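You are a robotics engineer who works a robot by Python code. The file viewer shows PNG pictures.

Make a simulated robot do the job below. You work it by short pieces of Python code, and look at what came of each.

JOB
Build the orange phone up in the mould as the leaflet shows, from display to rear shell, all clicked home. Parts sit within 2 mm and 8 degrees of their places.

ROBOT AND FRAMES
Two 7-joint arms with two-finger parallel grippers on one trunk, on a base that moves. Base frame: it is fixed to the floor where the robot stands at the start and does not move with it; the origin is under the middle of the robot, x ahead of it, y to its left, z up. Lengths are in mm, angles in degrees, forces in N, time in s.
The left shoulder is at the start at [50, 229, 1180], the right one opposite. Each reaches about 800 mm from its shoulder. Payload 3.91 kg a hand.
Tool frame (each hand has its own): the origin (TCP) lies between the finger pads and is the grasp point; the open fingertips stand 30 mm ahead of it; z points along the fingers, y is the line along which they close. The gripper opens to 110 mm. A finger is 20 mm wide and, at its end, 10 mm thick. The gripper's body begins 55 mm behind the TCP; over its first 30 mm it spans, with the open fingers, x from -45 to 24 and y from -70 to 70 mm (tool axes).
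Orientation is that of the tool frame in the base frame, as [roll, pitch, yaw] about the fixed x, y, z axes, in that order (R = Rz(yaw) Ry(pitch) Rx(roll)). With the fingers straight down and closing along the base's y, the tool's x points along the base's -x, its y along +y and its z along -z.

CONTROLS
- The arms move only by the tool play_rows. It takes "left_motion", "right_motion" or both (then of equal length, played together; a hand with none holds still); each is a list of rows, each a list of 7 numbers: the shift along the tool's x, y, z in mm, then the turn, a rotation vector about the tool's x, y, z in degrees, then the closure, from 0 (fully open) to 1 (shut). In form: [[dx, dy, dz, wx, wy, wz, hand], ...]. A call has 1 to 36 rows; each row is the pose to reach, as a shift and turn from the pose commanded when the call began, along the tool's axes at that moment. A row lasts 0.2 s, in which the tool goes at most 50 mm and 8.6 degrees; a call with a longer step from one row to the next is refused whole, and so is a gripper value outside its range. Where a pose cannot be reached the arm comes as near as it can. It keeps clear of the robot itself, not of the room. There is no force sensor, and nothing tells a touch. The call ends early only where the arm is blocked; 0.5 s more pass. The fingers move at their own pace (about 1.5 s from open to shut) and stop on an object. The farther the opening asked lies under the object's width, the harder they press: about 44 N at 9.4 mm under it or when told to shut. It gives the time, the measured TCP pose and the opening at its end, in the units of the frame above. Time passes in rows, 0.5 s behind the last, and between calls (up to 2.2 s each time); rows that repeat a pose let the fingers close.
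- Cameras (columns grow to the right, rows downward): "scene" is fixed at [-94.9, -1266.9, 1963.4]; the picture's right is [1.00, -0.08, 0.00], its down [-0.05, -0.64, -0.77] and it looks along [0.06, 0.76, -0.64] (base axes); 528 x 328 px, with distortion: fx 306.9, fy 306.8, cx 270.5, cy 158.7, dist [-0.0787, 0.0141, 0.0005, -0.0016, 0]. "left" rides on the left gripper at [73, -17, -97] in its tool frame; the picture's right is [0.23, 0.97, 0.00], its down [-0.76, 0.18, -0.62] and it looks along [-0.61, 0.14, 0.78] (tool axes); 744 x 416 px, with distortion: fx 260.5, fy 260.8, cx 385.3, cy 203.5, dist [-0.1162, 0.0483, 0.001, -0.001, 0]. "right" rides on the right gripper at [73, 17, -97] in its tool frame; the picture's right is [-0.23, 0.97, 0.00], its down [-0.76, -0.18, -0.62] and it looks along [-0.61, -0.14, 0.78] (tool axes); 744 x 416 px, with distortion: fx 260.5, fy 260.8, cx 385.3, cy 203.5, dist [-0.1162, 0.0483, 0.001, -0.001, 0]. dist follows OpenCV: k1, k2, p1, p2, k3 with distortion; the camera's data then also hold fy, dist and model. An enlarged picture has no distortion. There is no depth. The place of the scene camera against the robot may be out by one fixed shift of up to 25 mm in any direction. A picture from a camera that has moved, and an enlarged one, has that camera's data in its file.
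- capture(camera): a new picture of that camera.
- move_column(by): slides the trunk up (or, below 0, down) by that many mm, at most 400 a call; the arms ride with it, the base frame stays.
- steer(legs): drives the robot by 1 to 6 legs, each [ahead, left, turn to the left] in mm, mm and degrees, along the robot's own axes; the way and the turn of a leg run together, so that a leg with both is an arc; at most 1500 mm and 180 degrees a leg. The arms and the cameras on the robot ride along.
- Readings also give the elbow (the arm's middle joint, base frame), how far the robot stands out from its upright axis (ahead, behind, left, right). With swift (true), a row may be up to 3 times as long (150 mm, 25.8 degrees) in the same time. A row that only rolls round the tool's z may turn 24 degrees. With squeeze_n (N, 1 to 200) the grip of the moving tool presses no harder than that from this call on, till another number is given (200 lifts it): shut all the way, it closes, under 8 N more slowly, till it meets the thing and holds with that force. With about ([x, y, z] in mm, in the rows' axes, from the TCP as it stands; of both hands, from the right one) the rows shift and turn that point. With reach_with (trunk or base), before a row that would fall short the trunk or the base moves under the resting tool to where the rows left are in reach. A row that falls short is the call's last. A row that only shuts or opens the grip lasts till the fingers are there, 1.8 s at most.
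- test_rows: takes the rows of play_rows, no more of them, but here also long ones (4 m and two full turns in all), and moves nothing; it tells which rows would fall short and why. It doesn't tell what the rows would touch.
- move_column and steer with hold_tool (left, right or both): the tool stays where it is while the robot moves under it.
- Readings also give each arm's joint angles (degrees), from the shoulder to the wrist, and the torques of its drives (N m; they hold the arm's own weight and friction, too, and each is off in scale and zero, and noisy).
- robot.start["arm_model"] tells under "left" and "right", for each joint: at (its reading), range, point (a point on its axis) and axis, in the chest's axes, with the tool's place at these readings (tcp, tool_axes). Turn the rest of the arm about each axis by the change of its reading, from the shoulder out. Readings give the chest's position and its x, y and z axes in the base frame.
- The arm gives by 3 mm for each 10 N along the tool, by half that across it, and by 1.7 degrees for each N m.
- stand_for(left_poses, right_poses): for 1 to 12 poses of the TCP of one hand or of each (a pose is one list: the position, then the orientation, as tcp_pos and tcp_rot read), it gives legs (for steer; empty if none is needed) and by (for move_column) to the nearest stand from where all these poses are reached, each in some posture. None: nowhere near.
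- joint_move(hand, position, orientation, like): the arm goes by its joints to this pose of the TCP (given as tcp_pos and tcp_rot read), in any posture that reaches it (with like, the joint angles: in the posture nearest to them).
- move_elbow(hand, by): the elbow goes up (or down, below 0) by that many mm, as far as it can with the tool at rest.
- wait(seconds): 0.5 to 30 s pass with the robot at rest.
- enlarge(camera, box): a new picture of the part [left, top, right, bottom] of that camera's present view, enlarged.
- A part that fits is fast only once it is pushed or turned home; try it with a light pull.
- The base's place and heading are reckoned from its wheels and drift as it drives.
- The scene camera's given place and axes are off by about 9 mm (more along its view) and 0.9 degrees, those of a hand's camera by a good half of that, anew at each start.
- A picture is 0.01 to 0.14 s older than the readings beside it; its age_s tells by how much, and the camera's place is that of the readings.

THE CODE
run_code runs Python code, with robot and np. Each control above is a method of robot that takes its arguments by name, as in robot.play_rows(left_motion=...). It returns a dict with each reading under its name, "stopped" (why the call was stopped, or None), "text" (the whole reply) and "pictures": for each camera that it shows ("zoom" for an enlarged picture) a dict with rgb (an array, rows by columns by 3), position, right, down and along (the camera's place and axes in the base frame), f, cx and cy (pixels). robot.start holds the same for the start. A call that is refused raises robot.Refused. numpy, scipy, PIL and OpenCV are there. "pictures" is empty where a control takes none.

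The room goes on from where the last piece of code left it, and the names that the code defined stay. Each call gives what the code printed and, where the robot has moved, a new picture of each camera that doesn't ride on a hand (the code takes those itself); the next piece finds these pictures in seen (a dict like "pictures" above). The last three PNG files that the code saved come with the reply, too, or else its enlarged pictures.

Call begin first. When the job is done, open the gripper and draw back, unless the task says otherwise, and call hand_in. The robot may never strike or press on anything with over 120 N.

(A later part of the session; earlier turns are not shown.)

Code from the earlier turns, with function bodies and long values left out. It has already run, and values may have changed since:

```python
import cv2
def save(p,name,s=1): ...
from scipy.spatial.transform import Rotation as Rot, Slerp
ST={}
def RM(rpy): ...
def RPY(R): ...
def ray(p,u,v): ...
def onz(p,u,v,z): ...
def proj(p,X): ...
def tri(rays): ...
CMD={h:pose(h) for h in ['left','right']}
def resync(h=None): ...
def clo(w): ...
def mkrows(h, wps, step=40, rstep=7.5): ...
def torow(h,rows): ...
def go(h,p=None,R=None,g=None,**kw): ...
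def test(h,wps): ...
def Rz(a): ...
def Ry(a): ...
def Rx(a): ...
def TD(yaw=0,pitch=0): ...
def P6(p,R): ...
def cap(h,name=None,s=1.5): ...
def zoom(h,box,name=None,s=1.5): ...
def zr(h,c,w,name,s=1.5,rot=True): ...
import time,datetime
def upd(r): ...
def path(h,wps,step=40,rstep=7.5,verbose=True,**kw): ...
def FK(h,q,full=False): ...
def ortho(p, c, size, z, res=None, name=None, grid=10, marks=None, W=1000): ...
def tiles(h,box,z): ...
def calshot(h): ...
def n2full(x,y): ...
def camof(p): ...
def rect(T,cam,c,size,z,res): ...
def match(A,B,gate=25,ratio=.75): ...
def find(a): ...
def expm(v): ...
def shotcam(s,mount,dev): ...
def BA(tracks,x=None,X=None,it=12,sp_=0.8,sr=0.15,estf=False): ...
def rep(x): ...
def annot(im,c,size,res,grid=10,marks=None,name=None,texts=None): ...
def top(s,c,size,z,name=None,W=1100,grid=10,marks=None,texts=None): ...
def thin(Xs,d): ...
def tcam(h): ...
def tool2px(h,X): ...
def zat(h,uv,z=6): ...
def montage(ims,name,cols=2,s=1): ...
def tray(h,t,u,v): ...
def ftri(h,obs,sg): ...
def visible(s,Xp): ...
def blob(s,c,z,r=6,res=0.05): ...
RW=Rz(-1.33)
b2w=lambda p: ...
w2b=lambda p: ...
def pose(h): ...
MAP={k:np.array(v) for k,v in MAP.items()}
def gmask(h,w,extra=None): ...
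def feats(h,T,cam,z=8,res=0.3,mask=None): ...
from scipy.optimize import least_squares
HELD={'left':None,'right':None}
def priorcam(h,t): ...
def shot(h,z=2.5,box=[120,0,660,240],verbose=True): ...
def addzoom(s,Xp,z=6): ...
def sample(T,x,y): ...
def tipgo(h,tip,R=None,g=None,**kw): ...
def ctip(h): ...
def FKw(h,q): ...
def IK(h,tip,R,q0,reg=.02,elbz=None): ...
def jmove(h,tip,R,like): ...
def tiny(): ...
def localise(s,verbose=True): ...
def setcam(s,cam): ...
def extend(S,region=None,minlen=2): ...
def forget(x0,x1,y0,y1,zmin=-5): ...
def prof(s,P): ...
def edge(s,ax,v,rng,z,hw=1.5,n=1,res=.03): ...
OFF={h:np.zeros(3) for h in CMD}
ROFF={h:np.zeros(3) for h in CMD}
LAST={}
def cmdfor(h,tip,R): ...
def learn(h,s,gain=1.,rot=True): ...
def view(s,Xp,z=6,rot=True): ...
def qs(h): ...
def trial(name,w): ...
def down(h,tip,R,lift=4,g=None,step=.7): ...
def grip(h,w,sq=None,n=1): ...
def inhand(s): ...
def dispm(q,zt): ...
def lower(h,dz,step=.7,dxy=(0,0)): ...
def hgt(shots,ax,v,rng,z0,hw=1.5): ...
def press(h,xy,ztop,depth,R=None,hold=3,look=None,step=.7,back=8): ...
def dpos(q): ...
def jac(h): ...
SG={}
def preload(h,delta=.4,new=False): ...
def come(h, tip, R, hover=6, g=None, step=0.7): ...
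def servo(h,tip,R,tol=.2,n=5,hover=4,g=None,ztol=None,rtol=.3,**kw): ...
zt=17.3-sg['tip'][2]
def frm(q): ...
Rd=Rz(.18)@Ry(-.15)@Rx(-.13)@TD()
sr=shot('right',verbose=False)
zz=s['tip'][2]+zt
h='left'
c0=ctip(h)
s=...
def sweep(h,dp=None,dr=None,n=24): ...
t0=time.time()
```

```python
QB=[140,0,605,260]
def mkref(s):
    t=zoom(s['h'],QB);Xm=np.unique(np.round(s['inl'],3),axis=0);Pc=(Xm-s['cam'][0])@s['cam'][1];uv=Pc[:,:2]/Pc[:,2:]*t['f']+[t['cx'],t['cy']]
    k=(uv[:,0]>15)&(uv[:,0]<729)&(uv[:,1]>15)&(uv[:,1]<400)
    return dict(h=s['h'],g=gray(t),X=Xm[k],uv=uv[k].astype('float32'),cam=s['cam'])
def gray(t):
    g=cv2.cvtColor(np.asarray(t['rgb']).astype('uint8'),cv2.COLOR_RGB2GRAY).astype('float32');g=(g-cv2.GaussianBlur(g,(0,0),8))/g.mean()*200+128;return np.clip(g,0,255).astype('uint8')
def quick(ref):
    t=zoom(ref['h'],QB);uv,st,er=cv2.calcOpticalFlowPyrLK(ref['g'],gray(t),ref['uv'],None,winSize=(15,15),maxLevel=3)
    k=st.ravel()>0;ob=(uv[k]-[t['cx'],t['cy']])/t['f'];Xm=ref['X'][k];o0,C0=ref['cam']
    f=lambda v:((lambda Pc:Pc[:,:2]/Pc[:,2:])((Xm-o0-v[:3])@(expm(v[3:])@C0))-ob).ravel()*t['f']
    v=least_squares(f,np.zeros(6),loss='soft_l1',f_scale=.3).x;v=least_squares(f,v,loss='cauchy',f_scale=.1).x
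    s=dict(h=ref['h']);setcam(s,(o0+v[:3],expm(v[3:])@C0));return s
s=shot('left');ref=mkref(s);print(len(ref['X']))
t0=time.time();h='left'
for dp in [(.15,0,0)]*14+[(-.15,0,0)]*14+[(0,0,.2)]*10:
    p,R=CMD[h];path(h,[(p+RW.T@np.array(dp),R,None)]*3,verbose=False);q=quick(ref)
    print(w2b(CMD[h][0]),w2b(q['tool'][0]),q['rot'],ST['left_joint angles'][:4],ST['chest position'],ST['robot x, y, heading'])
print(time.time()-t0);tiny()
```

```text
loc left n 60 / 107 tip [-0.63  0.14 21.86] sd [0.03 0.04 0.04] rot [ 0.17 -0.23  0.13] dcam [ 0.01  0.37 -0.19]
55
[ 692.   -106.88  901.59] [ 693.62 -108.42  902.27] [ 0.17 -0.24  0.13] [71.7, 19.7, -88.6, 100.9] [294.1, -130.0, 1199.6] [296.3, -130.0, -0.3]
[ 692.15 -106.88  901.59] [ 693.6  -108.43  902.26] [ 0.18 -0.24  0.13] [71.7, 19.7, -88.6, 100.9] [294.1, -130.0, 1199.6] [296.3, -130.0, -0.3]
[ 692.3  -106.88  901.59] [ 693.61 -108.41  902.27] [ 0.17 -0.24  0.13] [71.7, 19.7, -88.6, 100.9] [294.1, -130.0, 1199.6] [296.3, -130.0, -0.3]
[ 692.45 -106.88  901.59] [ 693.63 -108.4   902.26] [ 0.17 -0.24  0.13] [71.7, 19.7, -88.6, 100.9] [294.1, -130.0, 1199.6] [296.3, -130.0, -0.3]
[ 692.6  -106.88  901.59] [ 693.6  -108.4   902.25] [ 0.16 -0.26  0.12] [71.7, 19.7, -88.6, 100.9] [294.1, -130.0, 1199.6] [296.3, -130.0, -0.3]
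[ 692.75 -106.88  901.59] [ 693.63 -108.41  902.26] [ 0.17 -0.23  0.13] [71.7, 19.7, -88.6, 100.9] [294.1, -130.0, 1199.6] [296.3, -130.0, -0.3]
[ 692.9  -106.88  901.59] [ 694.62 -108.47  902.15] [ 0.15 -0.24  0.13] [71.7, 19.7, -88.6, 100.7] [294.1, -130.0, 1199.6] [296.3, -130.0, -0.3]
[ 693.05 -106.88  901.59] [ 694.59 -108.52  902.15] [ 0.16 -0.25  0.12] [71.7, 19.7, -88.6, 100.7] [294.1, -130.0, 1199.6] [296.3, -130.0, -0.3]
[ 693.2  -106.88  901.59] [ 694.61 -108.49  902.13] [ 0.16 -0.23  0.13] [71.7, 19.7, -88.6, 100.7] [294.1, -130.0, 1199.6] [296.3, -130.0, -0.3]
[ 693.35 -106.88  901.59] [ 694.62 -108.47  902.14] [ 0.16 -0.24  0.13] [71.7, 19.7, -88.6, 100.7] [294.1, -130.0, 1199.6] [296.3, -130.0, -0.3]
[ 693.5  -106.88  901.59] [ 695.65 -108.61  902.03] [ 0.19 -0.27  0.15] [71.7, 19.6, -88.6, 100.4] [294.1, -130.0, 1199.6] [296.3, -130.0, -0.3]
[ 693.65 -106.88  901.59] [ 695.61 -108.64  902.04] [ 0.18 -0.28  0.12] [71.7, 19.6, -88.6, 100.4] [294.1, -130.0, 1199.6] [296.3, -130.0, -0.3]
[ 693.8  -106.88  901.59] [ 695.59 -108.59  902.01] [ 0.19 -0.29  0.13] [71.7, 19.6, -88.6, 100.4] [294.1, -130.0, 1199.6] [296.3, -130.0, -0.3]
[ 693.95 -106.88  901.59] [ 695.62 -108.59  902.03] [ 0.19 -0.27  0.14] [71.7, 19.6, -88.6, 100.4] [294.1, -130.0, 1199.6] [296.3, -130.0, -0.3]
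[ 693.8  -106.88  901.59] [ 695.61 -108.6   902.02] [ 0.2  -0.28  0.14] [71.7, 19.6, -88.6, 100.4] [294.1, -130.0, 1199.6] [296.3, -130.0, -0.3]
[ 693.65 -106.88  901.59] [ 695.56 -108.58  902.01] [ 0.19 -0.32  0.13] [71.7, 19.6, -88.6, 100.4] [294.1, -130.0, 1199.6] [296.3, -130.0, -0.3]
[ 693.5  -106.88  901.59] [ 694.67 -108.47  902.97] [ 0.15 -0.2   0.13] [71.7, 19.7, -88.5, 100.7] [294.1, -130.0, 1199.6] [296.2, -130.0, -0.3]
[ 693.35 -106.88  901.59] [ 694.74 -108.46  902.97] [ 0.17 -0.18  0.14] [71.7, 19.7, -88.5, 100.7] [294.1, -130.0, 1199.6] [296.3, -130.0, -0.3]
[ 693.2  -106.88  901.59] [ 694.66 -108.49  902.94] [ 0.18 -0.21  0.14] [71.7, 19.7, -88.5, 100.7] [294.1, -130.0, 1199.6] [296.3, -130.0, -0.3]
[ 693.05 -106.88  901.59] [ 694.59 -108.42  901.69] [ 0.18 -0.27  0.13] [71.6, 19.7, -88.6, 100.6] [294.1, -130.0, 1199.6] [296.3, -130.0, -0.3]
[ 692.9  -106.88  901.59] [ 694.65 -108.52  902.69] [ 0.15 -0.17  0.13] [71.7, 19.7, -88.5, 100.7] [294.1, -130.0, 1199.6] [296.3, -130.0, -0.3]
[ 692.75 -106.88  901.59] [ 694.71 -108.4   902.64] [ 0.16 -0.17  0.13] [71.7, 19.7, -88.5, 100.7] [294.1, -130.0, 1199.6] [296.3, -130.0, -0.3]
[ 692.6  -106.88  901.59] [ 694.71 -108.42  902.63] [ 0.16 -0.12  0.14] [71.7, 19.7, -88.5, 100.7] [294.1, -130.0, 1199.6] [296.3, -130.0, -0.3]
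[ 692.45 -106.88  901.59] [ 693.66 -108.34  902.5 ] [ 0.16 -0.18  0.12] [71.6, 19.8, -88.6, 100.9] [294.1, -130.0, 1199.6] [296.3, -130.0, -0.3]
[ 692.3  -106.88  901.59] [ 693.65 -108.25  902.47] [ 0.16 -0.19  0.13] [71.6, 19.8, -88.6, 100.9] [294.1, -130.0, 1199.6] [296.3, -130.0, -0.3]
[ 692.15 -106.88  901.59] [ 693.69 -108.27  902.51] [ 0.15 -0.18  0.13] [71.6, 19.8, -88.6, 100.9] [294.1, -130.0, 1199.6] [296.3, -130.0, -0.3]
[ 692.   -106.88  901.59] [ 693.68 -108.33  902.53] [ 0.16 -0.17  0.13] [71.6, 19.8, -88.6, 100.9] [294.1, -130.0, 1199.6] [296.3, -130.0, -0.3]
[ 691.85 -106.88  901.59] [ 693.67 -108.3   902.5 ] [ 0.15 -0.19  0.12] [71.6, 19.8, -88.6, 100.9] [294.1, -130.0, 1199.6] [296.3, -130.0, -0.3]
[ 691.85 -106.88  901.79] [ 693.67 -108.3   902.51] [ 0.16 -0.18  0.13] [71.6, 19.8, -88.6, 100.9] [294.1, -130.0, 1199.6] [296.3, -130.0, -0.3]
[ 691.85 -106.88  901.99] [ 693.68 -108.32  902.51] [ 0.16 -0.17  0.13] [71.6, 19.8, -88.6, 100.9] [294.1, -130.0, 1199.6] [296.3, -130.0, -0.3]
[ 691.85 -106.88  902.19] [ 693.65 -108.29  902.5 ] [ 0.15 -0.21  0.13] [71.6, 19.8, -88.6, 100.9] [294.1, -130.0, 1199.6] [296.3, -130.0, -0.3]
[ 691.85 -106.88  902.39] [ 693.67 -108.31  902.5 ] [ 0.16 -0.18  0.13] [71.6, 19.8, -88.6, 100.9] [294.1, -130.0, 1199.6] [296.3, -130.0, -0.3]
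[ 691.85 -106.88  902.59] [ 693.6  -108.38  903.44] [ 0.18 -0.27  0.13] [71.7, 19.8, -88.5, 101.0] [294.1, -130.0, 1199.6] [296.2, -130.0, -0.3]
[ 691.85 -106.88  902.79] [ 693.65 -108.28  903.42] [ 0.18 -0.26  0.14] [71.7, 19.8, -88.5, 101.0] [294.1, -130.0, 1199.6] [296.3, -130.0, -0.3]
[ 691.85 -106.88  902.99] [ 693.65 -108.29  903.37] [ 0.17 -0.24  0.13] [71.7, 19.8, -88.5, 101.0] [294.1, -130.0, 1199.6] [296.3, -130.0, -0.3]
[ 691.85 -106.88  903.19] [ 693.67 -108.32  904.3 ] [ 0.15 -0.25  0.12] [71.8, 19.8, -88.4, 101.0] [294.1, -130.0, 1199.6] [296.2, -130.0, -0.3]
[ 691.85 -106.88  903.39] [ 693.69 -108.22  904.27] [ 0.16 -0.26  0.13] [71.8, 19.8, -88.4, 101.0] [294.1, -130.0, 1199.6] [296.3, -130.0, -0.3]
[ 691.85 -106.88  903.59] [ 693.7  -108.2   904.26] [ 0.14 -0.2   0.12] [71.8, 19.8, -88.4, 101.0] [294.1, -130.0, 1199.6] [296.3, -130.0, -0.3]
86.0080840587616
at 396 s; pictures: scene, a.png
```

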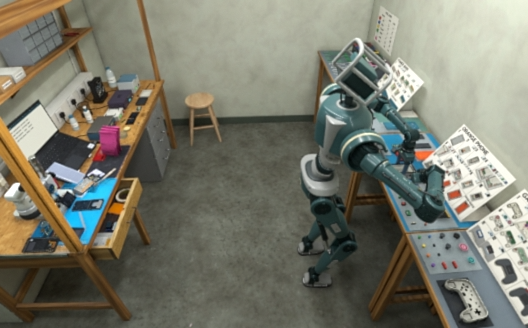

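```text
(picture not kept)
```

```python
def snapR(R):
    e=RPY(RW@R);return RW.T@RM(np.round(e*2)/2)
def snapP(p): return b2w(np.round(w2b(p)))
def plan(h,tip,R,maxt=1.0,lam=.12,pt=(0,0,30),wz=.3,keep=None):
    # choose whole-step command whose tool point pt lands nearest to tip
    pt=np.array(pt,float);Rc=expm(-ROFF[h])@R;e0=np.round(RPY(RW@Rc)*2)/2;best=None
    ks=np.arange(-maxt,maxt+.01,.5) if np.isscalar(maxt) else None
    for a in (ks if ks is not None else np.arange(-maxt[0],maxt[0]+.01,.5)):
        for b in (ks if ks is not None else np.arange(-maxt[1],maxt[1]+.01,.5)):
            Rk=RW.T@RM(e0+[a,b,0]);Rt=expm(ROFF[h])@Rk
            extra=Rt@(pt-[0,0,30])
            p=snapP(np.array(tip,float)-OFF[h]-extra-Rk@[0,0,30]);e=p+Rk@[0,0,30]+OFF[h]+extra-tip
            tl=Rot.from_matrix(Rt@R.T).as_rotvec(degrees=True)
            c=e[0]**2+e[1]**2+(wz*e[2])**2+lam**2*(tl[0]**2+tl[1]**2)
            if best is None or c<best[0]: best=(c,p,Rk,e,tl)
    return best[1:]
def fine(h,tip,R,tol=.15,n=5,maxt=1.0,lam=.12,pt=(0,0,30),ztol=.75,s=None,fast=True):
    tip=np.array(tip,float);ref=None
    for k in range(n):
        if s is None or k>0:
            p,Rk,e,tl=plan(h,tip,R,maxt,lam,pt)
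            path(h,[(p,Rk,None,1.5),(p,Rk,None),(p,Rk,None)],verbose=False)
            s=shot(h,verbose=False)
        learn(h,s,1.)
        e=s['tool'][0]+s['tool'][1]@np.array(pt,float)-tip;er=Rot.from_matrix(s['tool'][1]@R.T).as_rotvec(degrees=True)
        print(' fine',h,'tip',s['tip'],'err',e,'rot',er,'n',s['n'],'sd %.2f'%s['sd'].max(),'off',OFF[h],'w',s['w']);LAST[h]=s
        if s['n']<8 or s['sd'].max()>.4: print('poor fix');break
        if np.all(np.abs(e[:2])<tol) and abs(e[2])<ztol: break
        p,Rk,e2,tl=plan(h,tip,R,maxt,lam,pt)
        if np.linalg.norm(p-CMD[h][0])<.01 and np.abs(Rk-CMD[h][1]).max()<1e-4: break
    return s
def lower(h,dz,step=.7):
    p=CMD[h][0]+[0,0,-dz];path(h,[(p,None,None,step),(p,None,None),(p,None,None)],verbose=False)
h='left'
path(h,[(snapP(CMD[h][0]),snapR(CMD[h][1]),None)]*3,verbose=False);s=shot(h);learn(h,s)
s=fine(h,(-.1,.23,16.6),Rd,tol=.2,maxt=.5,lam=.25)
tiny()
```

```text
loc left n 55 / 105 tip [ 0.31 -0.87 24.82] sd [0.04 0.05 0.04] rot [ 0.14 -0.27  0.1 ] dcam [ 0.23  0.15 -0.17]
 fine left tip [-1.17  0.35 16.95] err [-1.07  0.12  0.35] rot [ 0.32  0.41 -0.08] n 53 sd 0.04 off [ 1.53 -2.04  1.35] w 73.4
 fine left tip [-0.03  0.37 16.88] err [0.07 0.14 0.28] rot [-0.15  0.87 -0.07] n 65 sd 0.04 off [ 1.68 -1.79  1.28] w 73.4
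at 399 s; pictures: scene, a.png
```

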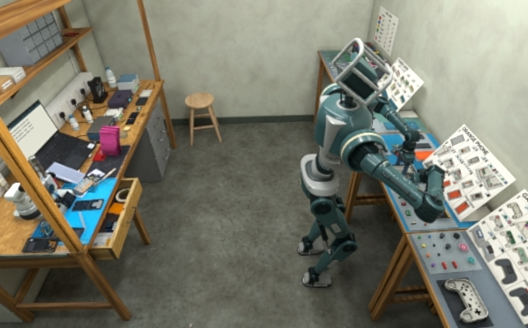

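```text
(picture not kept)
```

```python
lower('left',3);s=shot('left');print(s['tip']-ctip('left'));frm(s)
sr=shot('right',verbose=False)
montage([view(sr,(-55,-10,14),5),view(sr,(55,-10,14),5)],'a.png')
```

```text
loc left n 64 / 99 tip [ 0.23  0.49 13.71] sd [0.02 0.04 0.04] rot [-0.23  0.62  0.08] dcam [ 0.95  0.22 -0.66]
[ 1.94 -1.67  1.11]
hand x [(-78.8, -447), (-78.25, -581)] y [-37.13, -37.24, 36.93, 36.84] batt [(30.79, -27), (32.26, -238)] [(-49.76, 253), (-49.11, 56)]
at 400 s; pictures: scene, a.png
```

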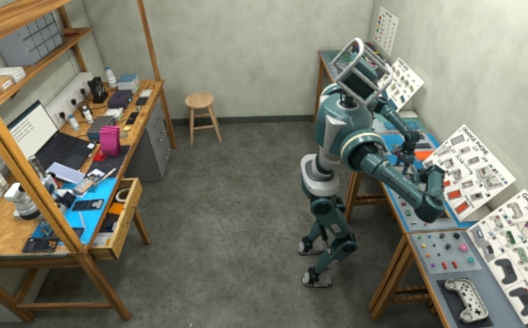

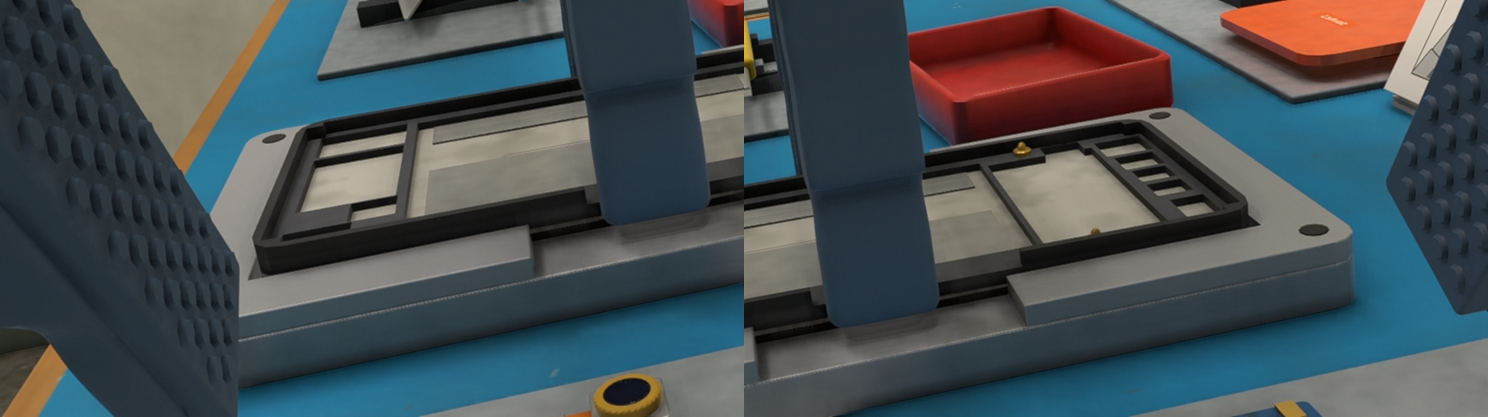

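```python
lower('left',1);grip('left',84,20);HELD['left']=None
lower('left',-15,5)
s=shot('left');sr=shot('right',verbose=False)
def fpos(s,sr):
    view(sr,(-55,-10,14),6);view(sr,(55,-10,14),6)
    print(' own x',edge(s,'x',-49.9,(-20,20),15.35,n=2),edge(s,'x',32.2,(-20,20),15.35,n=2),'y',edge(s,'y',37,(-22,-12),18.35,hw=.8,n=2),edge(s,'y',-37,(-22,-15),18.35,hw=.8,n=2))
    print(' side y',[edge(sr,'y',v,r,15.35,n=2) for v,r in [(-27,(-45,-30)),(-27,(35,42)),(-13.5,(-70,-64))]],'x',edge(sr,'x',-49.9,(-10,20),15.35,n=2))
fpos(s,sr)
b0=[view(sr,(-55,-10,14),6),view(sr,(55,-10,14),6)]
montage(b0,'a.png')
```

```text
grip left 84.3
loc left n 40 / 79 tip [-0.14  0.97 27.25] sd [0.03 0.05 0.03] rot [-0.27  0.51  0.17] dcam [-0.22  0.47 -0.83]
 own x [(-49.48, 225), (-48.7, 55)] [(32.59, -244), (33.6, 100)] y [(36.7, -13), (37.22, 195)] [(-37.71, -17), (-36.65, -64)]
 side y [[(-27.83, 148), (-26.88, -12)], [(-27.8, 191), (-26.86, -16)], [(-13.9, 199), (-12.84, -20)]] x [(-51.34, -146), (-48.53, 214)]
at 403 s; pictures: scene, a.png
```

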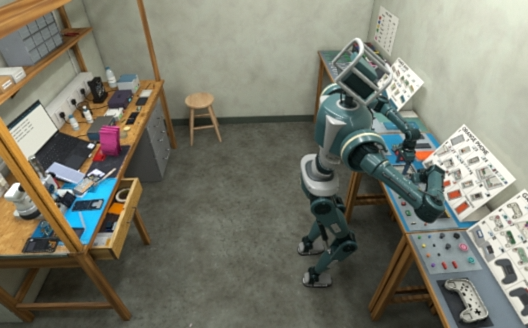

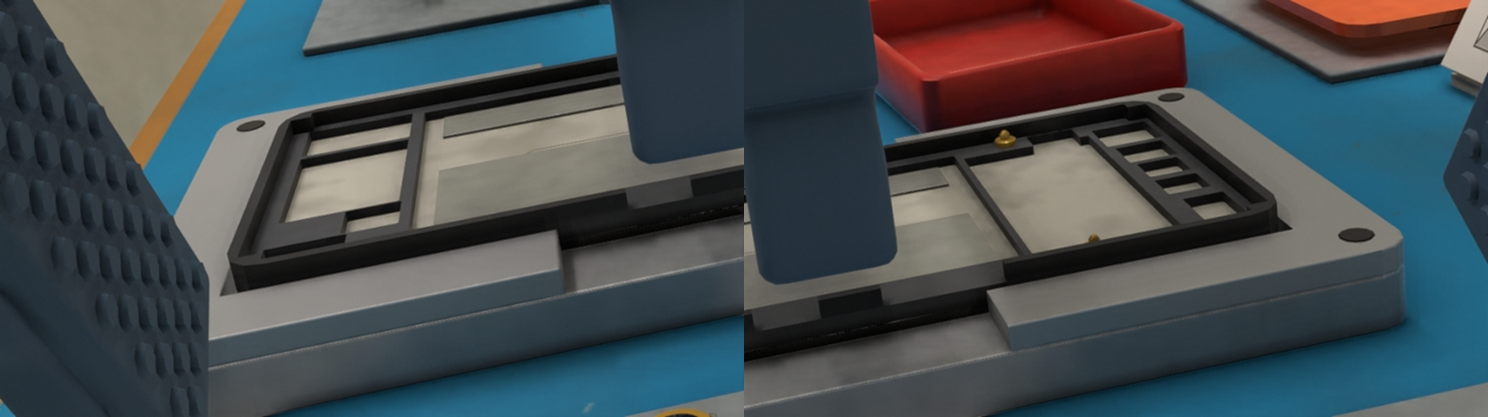

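```python
def press(h,xy,ztop,depth,R=None,hold=3,look=None,step=.7,back=8,maxt=0):
    R=TD() if R is None else R
    p,Rk,e,tl=plan(h,(xy[0],xy[1],ztop+2),R,maxt)
    p0=CMD[h][0];zz=max(p0[2],p[2]+3)
    path(h,[(np.r_[p0[:2],zz],None,None,8),(np.r_[p[:2],zz],Rk,None,20),(p+[0,0,3],None,None,10),(p,None,None,1.5),(None,None,None)],verbose=False)
    path(h,[(p-[0,0,2+round(depth)],None,None,step)]+[(None,None,None)]*hold,verbose=False)
    print(' pressed: read err',pose(h)[0]-CMD[h][0],'tq',ST[h+'_joint torques'])
    s=None
    if look: s=shot(h,verbose=False);print(' tip',s['tip'],'give',s['tip']-ctip(h)-OFF[h])
    path(h,[(p+[0,0,back],None,None,2.5)],verbose=False)
    return s
learn('left',s)
grip('left',0,20,2)
press('left',(0,0),13.2,5,look=True)
s=shot('left');sr=shot('right',verbose=False);fpos(s,sr)
b1=[view(sr,(-55,-10,14),6),view(sr,(55,-10,14),6)]
montage([np.clip(128+2*(b.astype(int)-a),0,255) for a,b in zip(b0,b1)],'a.png')
```

```text
grip left 0.0
 pressed: read err [ 2.86 -2.63  5.9 ] tq [10.08, -1.25, 3.13, 0.35, -0.23, 0.31, -0.16]
 tip [ 0.64 -0.24 13.48] give [ 0.49 -0.47  5.24]
loc left n 86 / 132 tip [ 0.18 -0.22 22.92] sd [0.03 0.03 0.03] rot [ 0.15 -0.04  0.17] dcam [0.42 0.68 0.01]
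 own x [(-49.64, 240), (-48.86, 59)] [(32.32, -36), (33.55, 18)] y [(36.5, -19), (37.03, 252)] [(-37.71, -9), (-36.82, -87)]
 side y [[(-28.19, 143), (-27.27, -13)], [(-28.0, 209), (-27.0, -20)], [(-14.34, 192), (-13.3, -19)]] x [(-49.32, -95), (-48.71, 210)]
at 414 s; pictures: scene, a.png
```

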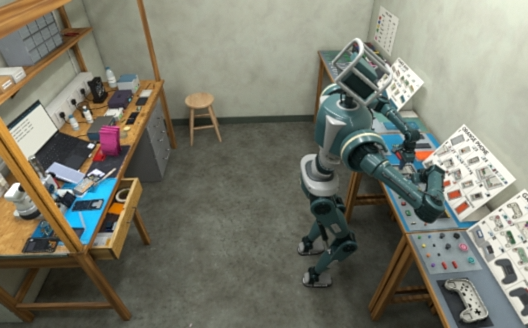

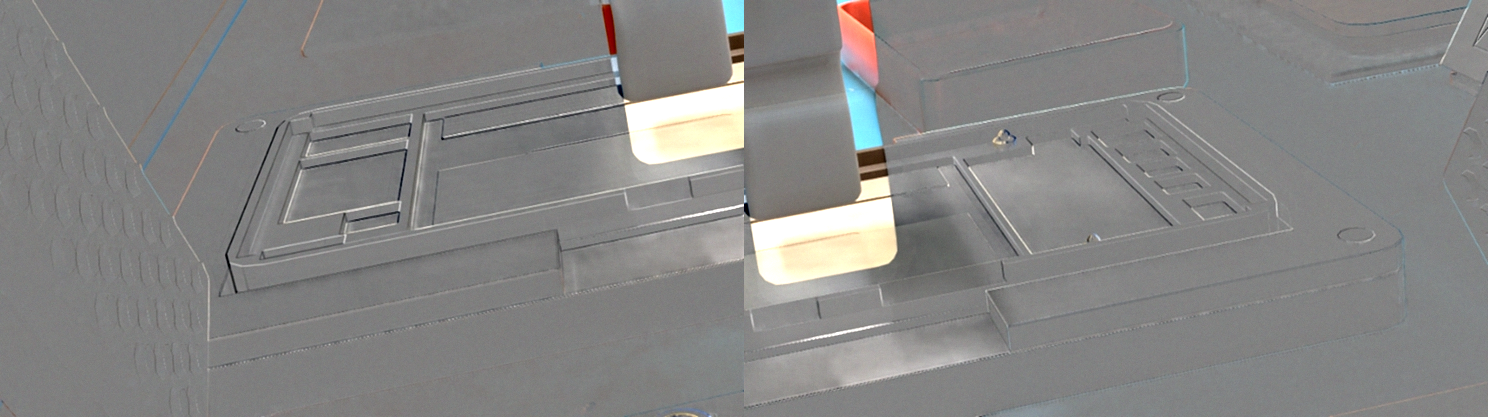

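```python
def near(h,tip,R,maxt=0,up=0,step=1.):
    # whole-step move to tip: sideways at the present height (or higher), then down
    p,Rk,e,tl=plan(h,tip,R,maxt);p0=CMD[h][0];zz=max(p0[2],p[2]+up)
    w=[(np.r_[p0[:2],zz],None,None,8)] if zz>p0[2]+.01 else []
    w+=[(np.r_[p[:2],zz],Rk,None,25)]
    if zz>p[2]+5: w+=[(p+[0,0,4],None,None,10)]
    path(h,w+[(p,None,None,step),(None,None,None),(None,None,None)],verbose=False)
learn('left',s)
grip('left',83)
near('left',(0,0,13),TD());s=shot('left')
grip('left',0,10,3)
sr=shot('right',verbose=False);v0=view(sr,(0,-37,12),6)
lower('left',-2,.5);s=shot('left');sr=shot('right',verbose=False);v1=view(sr,(0,-37,12),6)
montage([np.clip(255*(v/255.)**.6,0,255) for v in(v0,v1)],'a.png')
```

```text
grip left 83.3
loc left n 35 / 73 tip [-0.1  -0.12 13.77] sd [0.03 0.05 0.04] rot [ 0.16 -0.07  0.19] dcam [ 1.09  0.46 -0.68]
 grip left 73.8
loc left n 61 / 101 tip [ 0.01  0.28 14.21] sd [0.03 0.04 0.04] rot [0.19 0.33 0.19] dcam [ 0.42 -0.54 -0.03]
at 421 s; pictures: scene, a.png
```

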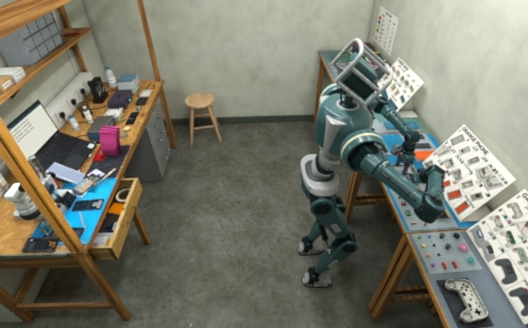

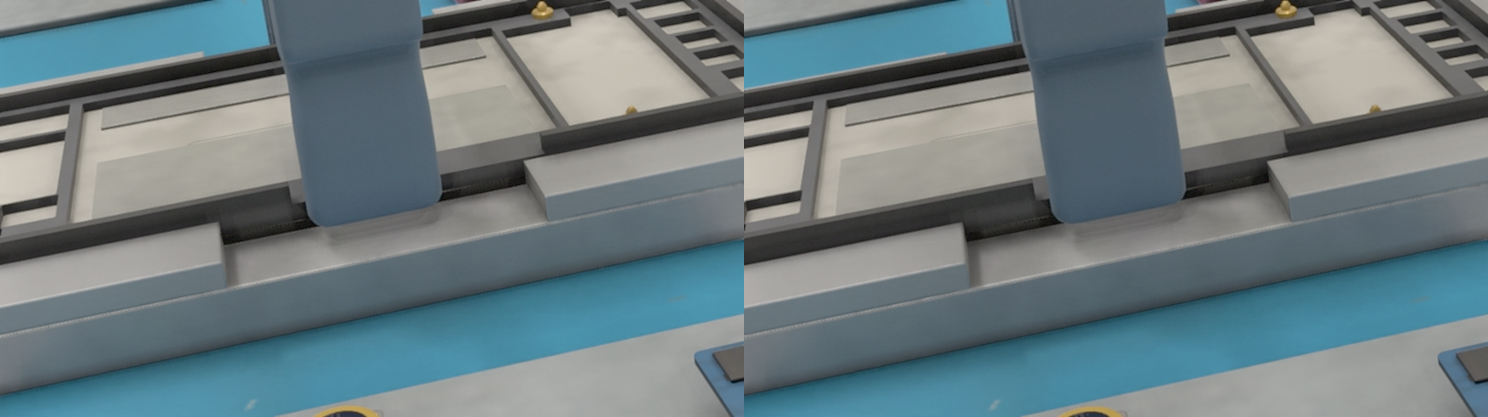

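```python
print(s['tip']-ctip('left'),OFF['left'],ST['left_joint torques'])
lower('left',-1,.5);s=shot('left');print(s['tip']-ctip('left'),ST['left_joint torques'],s['w']);sr=shot('right',verbose=False);v2=view(sr,(0,-37,12),6)
cr=lambda v:cv2.resize(np.clip(255*(v[130:290,190:590]/255.)**.5,0,255).astype('uint8'),None,fx=2.5,fy=2.5,interpolation=cv2.INTER_CUBIC)
montage([cr(v0),cr(v2)],'a.png',1)
```

```text
[ 1.43 -1.14 -0.39] [ 1.6  -1.64  0.32] [14.73, -0.87, 7.08, 1.09, -0.7, -0.1, -0.09]
loc left n 75 / 106 tip [ 0.    0.4  16.21] sd [0.03 0.03 0.04] rot [0.17 0.18 0.18] dcam [ 1.55  0.37 -0.13]
[ 1.43 -1.02  0.61] [14.45, -0.47, 6.26, 1.56, -0.31, -0.04, -0.08] 73.8
at 422 s; pictures: scene, a.png
```

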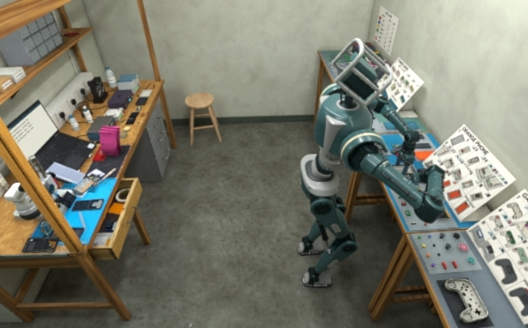

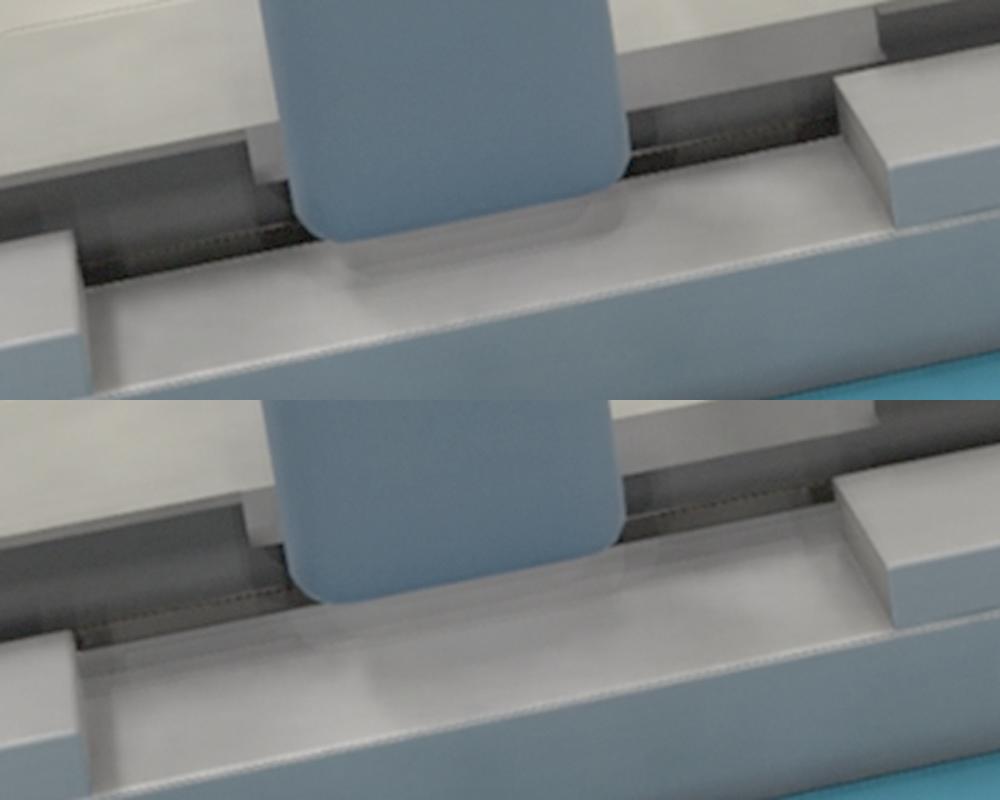

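```python
lower('left',3,.5);s=shot('left')
grip('left',84,20)
lower('left',-25,5)
s=shot('left');sr=shot('right',verbose=False);fpos(s,sr)
SF=[sr,s]
for tip,R in [((60,10,55),TD(0,-15)),((-50,-10,50),TD(0,-10)),((20,40,55),TD(-60,-5))]:
    tipgo('left',tip,R,0,verbose=False);SF.append(shot('left',z=3.2,box=[150,0,600,230]))
tipgo('left',(0,150,70),TD(-90,20),verbose=False)
tipgo('left',(0,135,50),TD(-90,35),verbose=False);SF.append(shot('left'))
for tip,R in [((0,-20,60),TD(75,-5)),((80,-5,55),TD(0,-25)),((-40,0,50),TD(0,-25))]:
    if tip[1]==-20: tipgo('left',(0,200,70),verbose=False)
    tipgo('right',tip,R,verbose=False);SF.append(shot('right',z=3.2,box=[150,0,600,230]))
montage([top(q,(0,0),(170,90),15.35,W=1000) for q in (SF[2],SF[3],SF[6])],'a.png',3)
```

```text
loc left n 61 / 99 tip [ 0.01 -0.16 14.04] sd [0.02 0.03 0.03] rot [0.16 0.14 0.17] dcam [-0.44  0.39 -0.55]
 grip left 83.7
loc left n 68 / 121 tip [ 0.36 -0.28 37.84] sd [0.04 0.04 0.03] rot [0.17 0.12 0.16] dcam [-0.25  0.77  0.84]
 own x [(-49.46, 209), (-48.65, 52)] [(32.66, -258), (33.6, 95)] y [(36.49, 187), (37.06, -10)] [(-37.4, -67), (-36.89, 5)]
 side y [[(-28.4, 114), (-27.68, -12)], [(-28.38, 184), (-27.52, -20)], [(-14.68, 190), (-13.63, -20)]] x [(-51.33, -164), (-48.51, 189)]
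loc left n 64 / 98 tip [61.89  8.42 55.78] sd [0.06 0.06 0.04] rot [ 0.04 15.11  0.07] dcam [-0.48  0.26 -0.55]
loc left n 21 / 29 tip [-46.55 -12.05  49.75] sd [0.08 0.06 0.07] rot [-0.07  9.9   0.49] dcam [-0.37 -0.55  0.24]
loc left n 32 / 51 tip [22.64 38.6  55.93] sd [0.06 0.07 0.04] rot [  0.22   5.12 -59.94] dcam [ 0.11 -0.98  0.48]
loc left n 14 / 40 tip [  1.3  132.46  51.45] sd [0.07 0.09 0.1 ] rot [  0.36 -34.69 -89.98] dcam [ 1.13 -1.94 -0.41]
loc right n 57 / 80 tip [  1.61 -20.45  59.07] sd [0.07 0.06 0.06] rot [-0.35  5.12 74.94] dcam [ 0.38 -0.84  0.65]
loc right n 73 / 107 tip [80.37 -5.01 54.48] sd [0.06 0.06 0.08] rot [ 0.   25.12  0.22] dcam [0.05 0.02 0.74]
loc right n 39 / 55 tip [-39.07  -1.74  49.28] sd [0.07 0.05 0.1 ] rot [ 0.07 24.77  0.09] dcam [-0.42 -0.24  1.79]
at 441 s; pictures: scene, a.png
```

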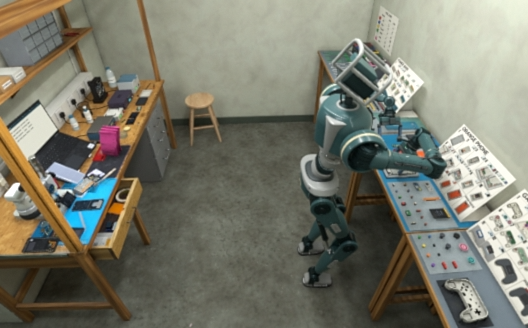

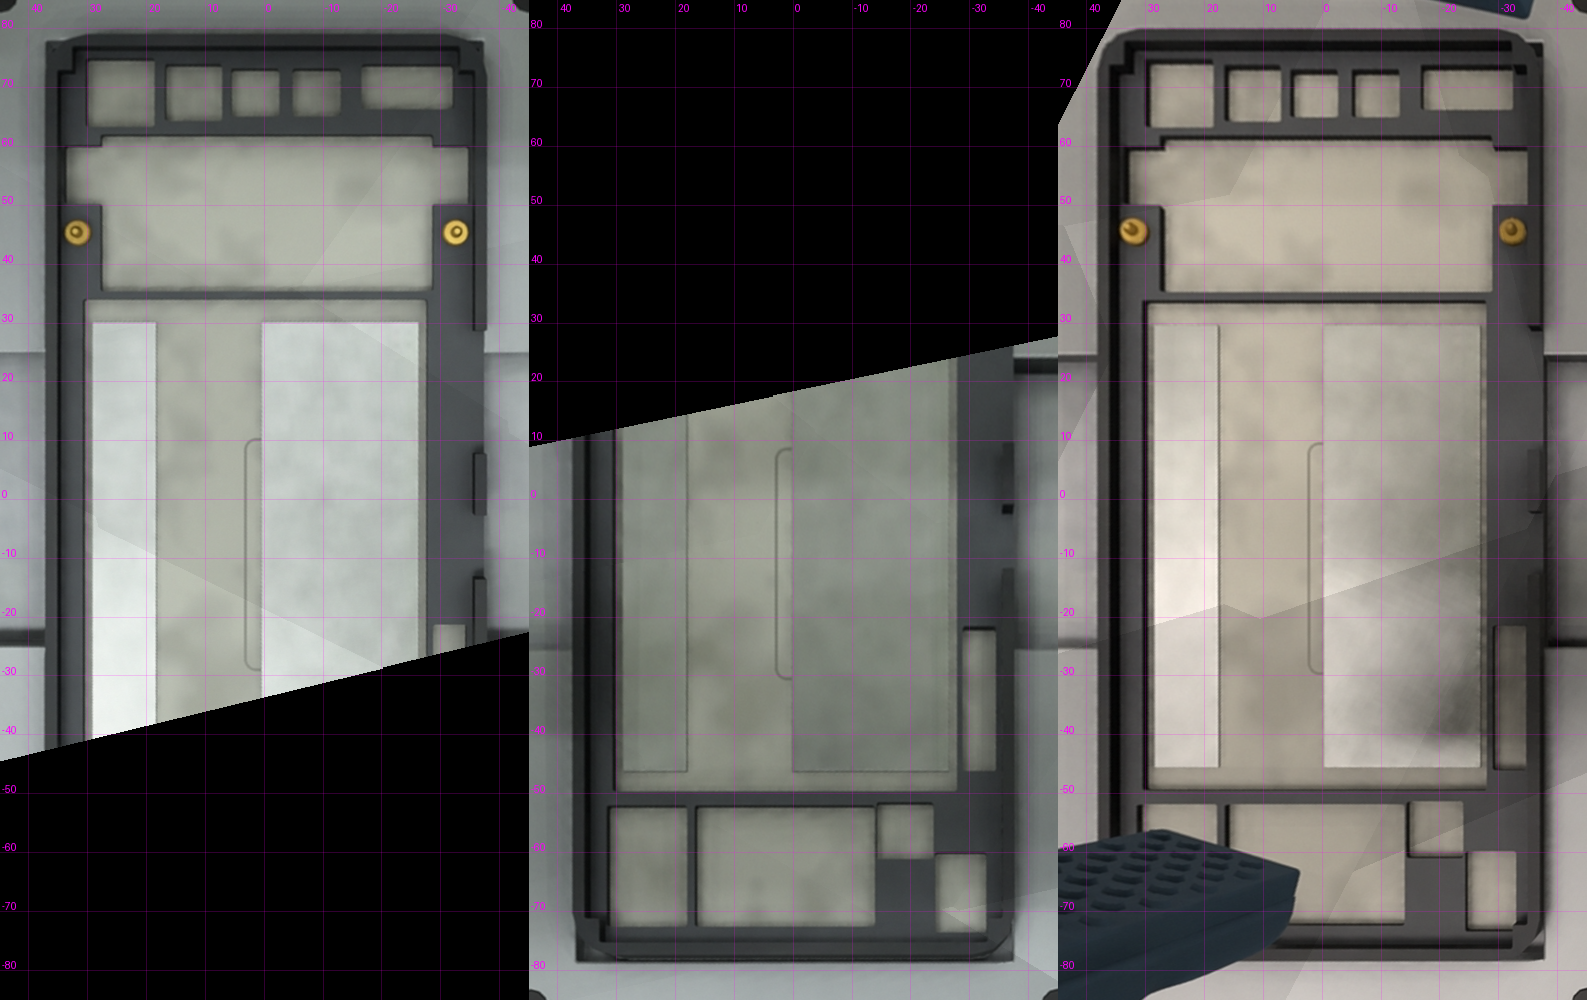

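```python
s=SF[8]
for q in [(-62,18),(-62,-18),(-35,-25),(0,-30)]: addzoom(s,q+(15,))
M0={k:v.copy() for k,v in MAP.items()}
K=extend(SF)
inph=(np.abs(K[:,0])<79)&(np.abs(K[:,1])<38)
print(np.histogram(K[inph&(K[:,3]>=3),2],np.arange(12,20,.25)))
top(s,(-50,0),(62,82),15.35,'a.png',W=1300,grid=5)
def etri(S,ax,v,rng,z,hw=1.2):
    A=[];b=[];i=0 if ax=='x' else 1
    for q in S:
        e=edge(q,ax,v,rng,z,hw=hw)
        if np.isnan(e): continue
        o=q['cam'][0];k=(e-o[i])/(z-o[2]);A.append([1,-k]);b.append(e)
    A=np.array(A);b=np.array(b);sol=np.linalg.lstsq(A,b,rcond=None)[0];return (sol+[0,z]).round(2),(A@sol-b).round(2),A[:,1].round(2)
for i,q in enumerate(SF): print(i,q['cam'][0],'battery left wall',edge(q,'y',30.5,(-20,-10),15.35,hw=3,n=3),'right wall',edge(q,'y',-28,(-20,-10),15.35,hw=3,n=3))
```

```text
added 164 med 0.4316997990522694 dpos max 1.8567074882712962
(array([1, 0, 0, 1, 1, 0, 1, 0, 0, 1, 0, 0, 0, 0, 0, 0, 0, 0, 0, 0, 0, 0, 0, 0, 0, 0, 0, 0, 0, 0, 0]), array([12.  , 12.25, 12.5 , 12.75, 13.  , 13.25, 13.5 , 13.75, 14.  , 14.25, 14.5 , 14.75, 15.  , 15.25, 15.5 , 15.75, 16.  , 16.25, 16.5 , 16.75, 17.  ,
       17.25, 17.5 , 17.75, 18.  , 18.25, 18.5 , 18.75, 19.  , 19.25, 19.5 , 19.75]))
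0 [ -15.68 -265.29  115.21] battery left wall [(29.73, 67), (31.11, -12), (33.38, -54)] right wall [(-30.67, 47), (-29.53, -15), (-28.57, 141)]
1 [-73.79 -16.56 165.08] battery left wall [(29.03, -89), (30.26, -225), (30.79, 147)] right wall [(-28.08, -23), (-27.59, 195), (-26.17, 55)]
2 [ 23.04  -7.36 197.89] battery left wall [(29.26, -433), (30.54, -393), (30.95, 235)] right wall [(-27.77, -121), (-27.42, 357), (-26.06, 296)]
3 [-97.9  -27.77 187.8 ] battery left wall [(29.05, -199), (30.26, -234), (30.79, 150)] right wall [(-27.73, 218), (-27.22, -25), (-26.23, 82)]
4 [-22.83  85.   189.08] battery left wall [(30.04, -306), (30.42, 109), (31.08, -223)] right wall [(-27.49, -204), (-26.41, 353), (-25.36, 347)]
5 [-15.12 266.05 113.51] battery left wall [(27.85, -64), (28.07, -66), (32.27, 2)] right wall [(-26.35, -37), (-26.19, -37), (-26.03, -37)]
6 [-30.61 -72.4  192.08] battery left wall [(28.6, -504), (29.67, -340), (30.62, 240)] right wall [(-27.92, 170), (-27.14, -112), (-26.79, 276)]
7 [ 70.64  11.66 199.73] battery left wall [] right wall [(-27.65, -241), (-27.24, 494), (-25.9, 252)]
8 [-49.35  14.77 194.46] battery left wall [(29.35, -150), (30.67, -208), (31.04, 64)] right wall [(-27.64, -196), (-27.23, 419), (-26.1, -62)]
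at 441 s; pictures: a.png
```

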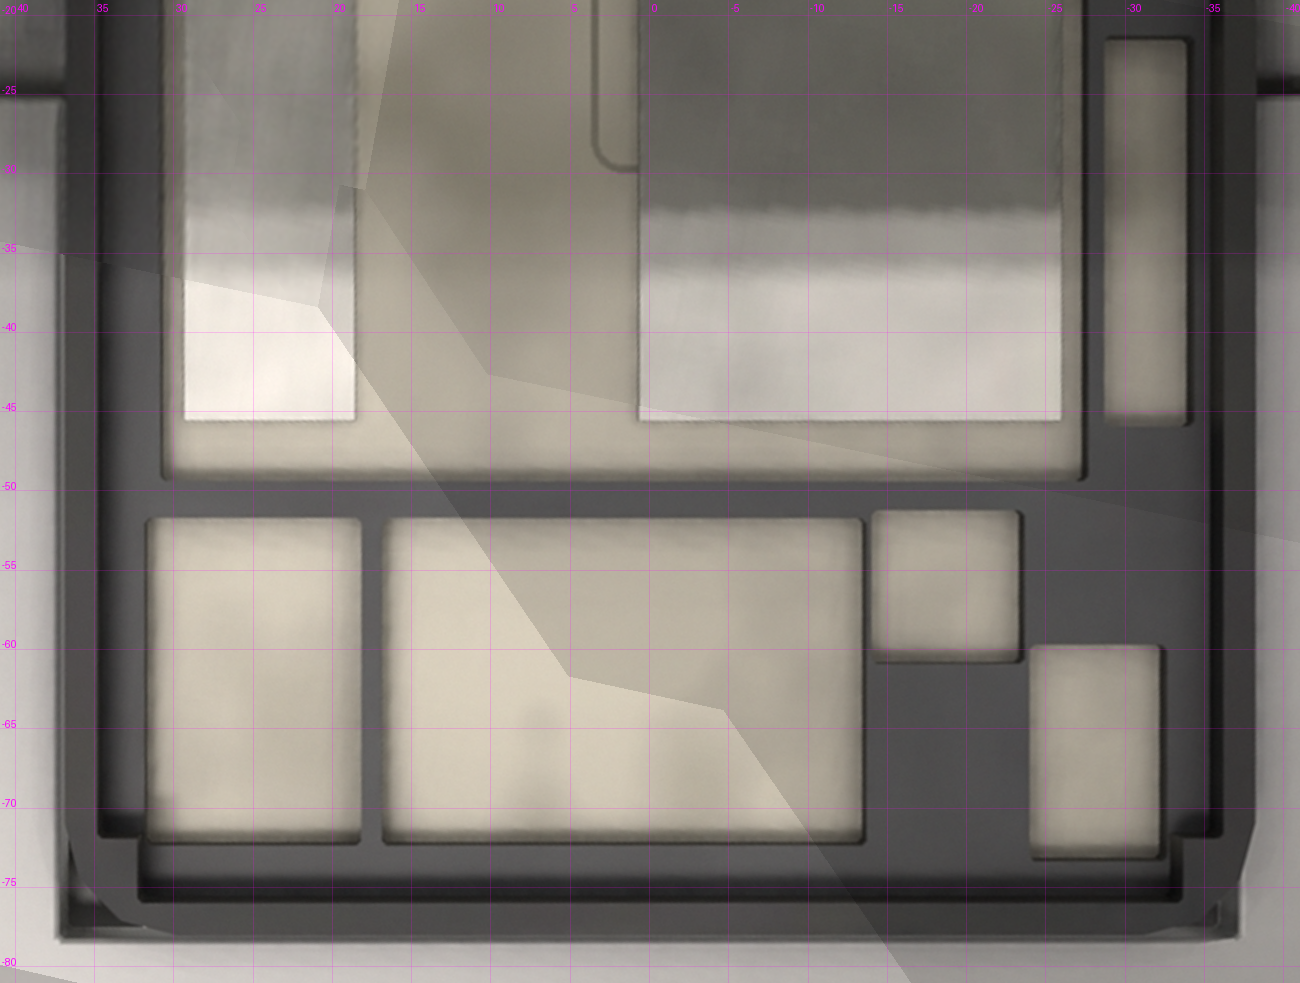

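```python
MAP={k:v.copy() for k,v in MAP.items()};forget(-79,79,-38,38,8)
PP={'ear':(-75,-107),'motor':(-75,-151),'jack':(-75,-195),'spk':(-73,-240),'usb':(-73,-298),'ant':(-72,-355),'gold':(-12,-107),'blue':(-12,-151),'red':(-12,-195),'white':(-12,-239),'long':(-17,-283),'short':(-18,-322),'fp':(-17,-362),'main':(44,-127),'shield':(100,-134),'flex':(78,-215),'batt':(75,-305)}
SV={}
tipgo('right',(-40,0,70),verbose=False)
for nm,tip,R in [('n1',(-35,-150,55),TD(0,-25)),('n2',(-35,-300,55),TD(0,-25)),('o2',(-70,-300,50),TD(0,12)),('o1',(-70,-150,50),TD(0,12))]:
    tipgo('right',tip,R,verbose=False);SV[nm]=shot('right')
    if nm=='n1':
        for c in [(-74,-130),(-74,-195),(-14,-130),(-14,-210)]: addzoom(SV[nm],c+(14,))
    if nm=='n2':
        for c in [(-74,-245),(-74,-298),(-74,-355),(-15,-262),(-17,-340)]: addzoom(SV[nm],c+(14,))
    if nm=='o2':
        for c in [(-74,-245),(-74,-298),(-74,-355),(-15,-262),(-17,-340)]: addzoom(SV[nm],c+(14,))
    if nm=='o1':
        for c in [(-74,-130),(-74,-195),(-14,-130),(-14,-210)]: addzoom(SV[nm],c+(14,))
top(SV['n1'],(-45,-160),(100,140),14.5,'a.png',W=1000);top(SV['n2'],(-45,-300),(100,160),14.5,'b.png',W=1100)
```

```text
loc right n 149 / 202 tip [ -35.42 -150.8    55.15] sd [0.06 0.04 0.07] rot [ 0.21 24.98  0.25] dcam [-0.84  0.47  1.44]
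loc right n 87 / 115 tip [ -32.86 -299.92   54.03] sd [0.06 0.04 0.08] rot [ 0.21 24.94  0.21] dcam [-1.31 -0.54  0.21]
loc right n 73 / 103 tip [ -68.04 -300.84   49.62] sd [0.04 0.03 0.06] rot [ -0.22 -12.17   0.08] dcam [-1.47 -0.01 -0.08]
loc right n 140 / 207 tip [ -68.45 -150.58   50.67] sd [0.02 0.04 0.04] rot [ -0.45 -11.97  -0.01] dcam [1.13 0.75 0.53]
at 446 s; pictures: scene, a.png, b.png
```

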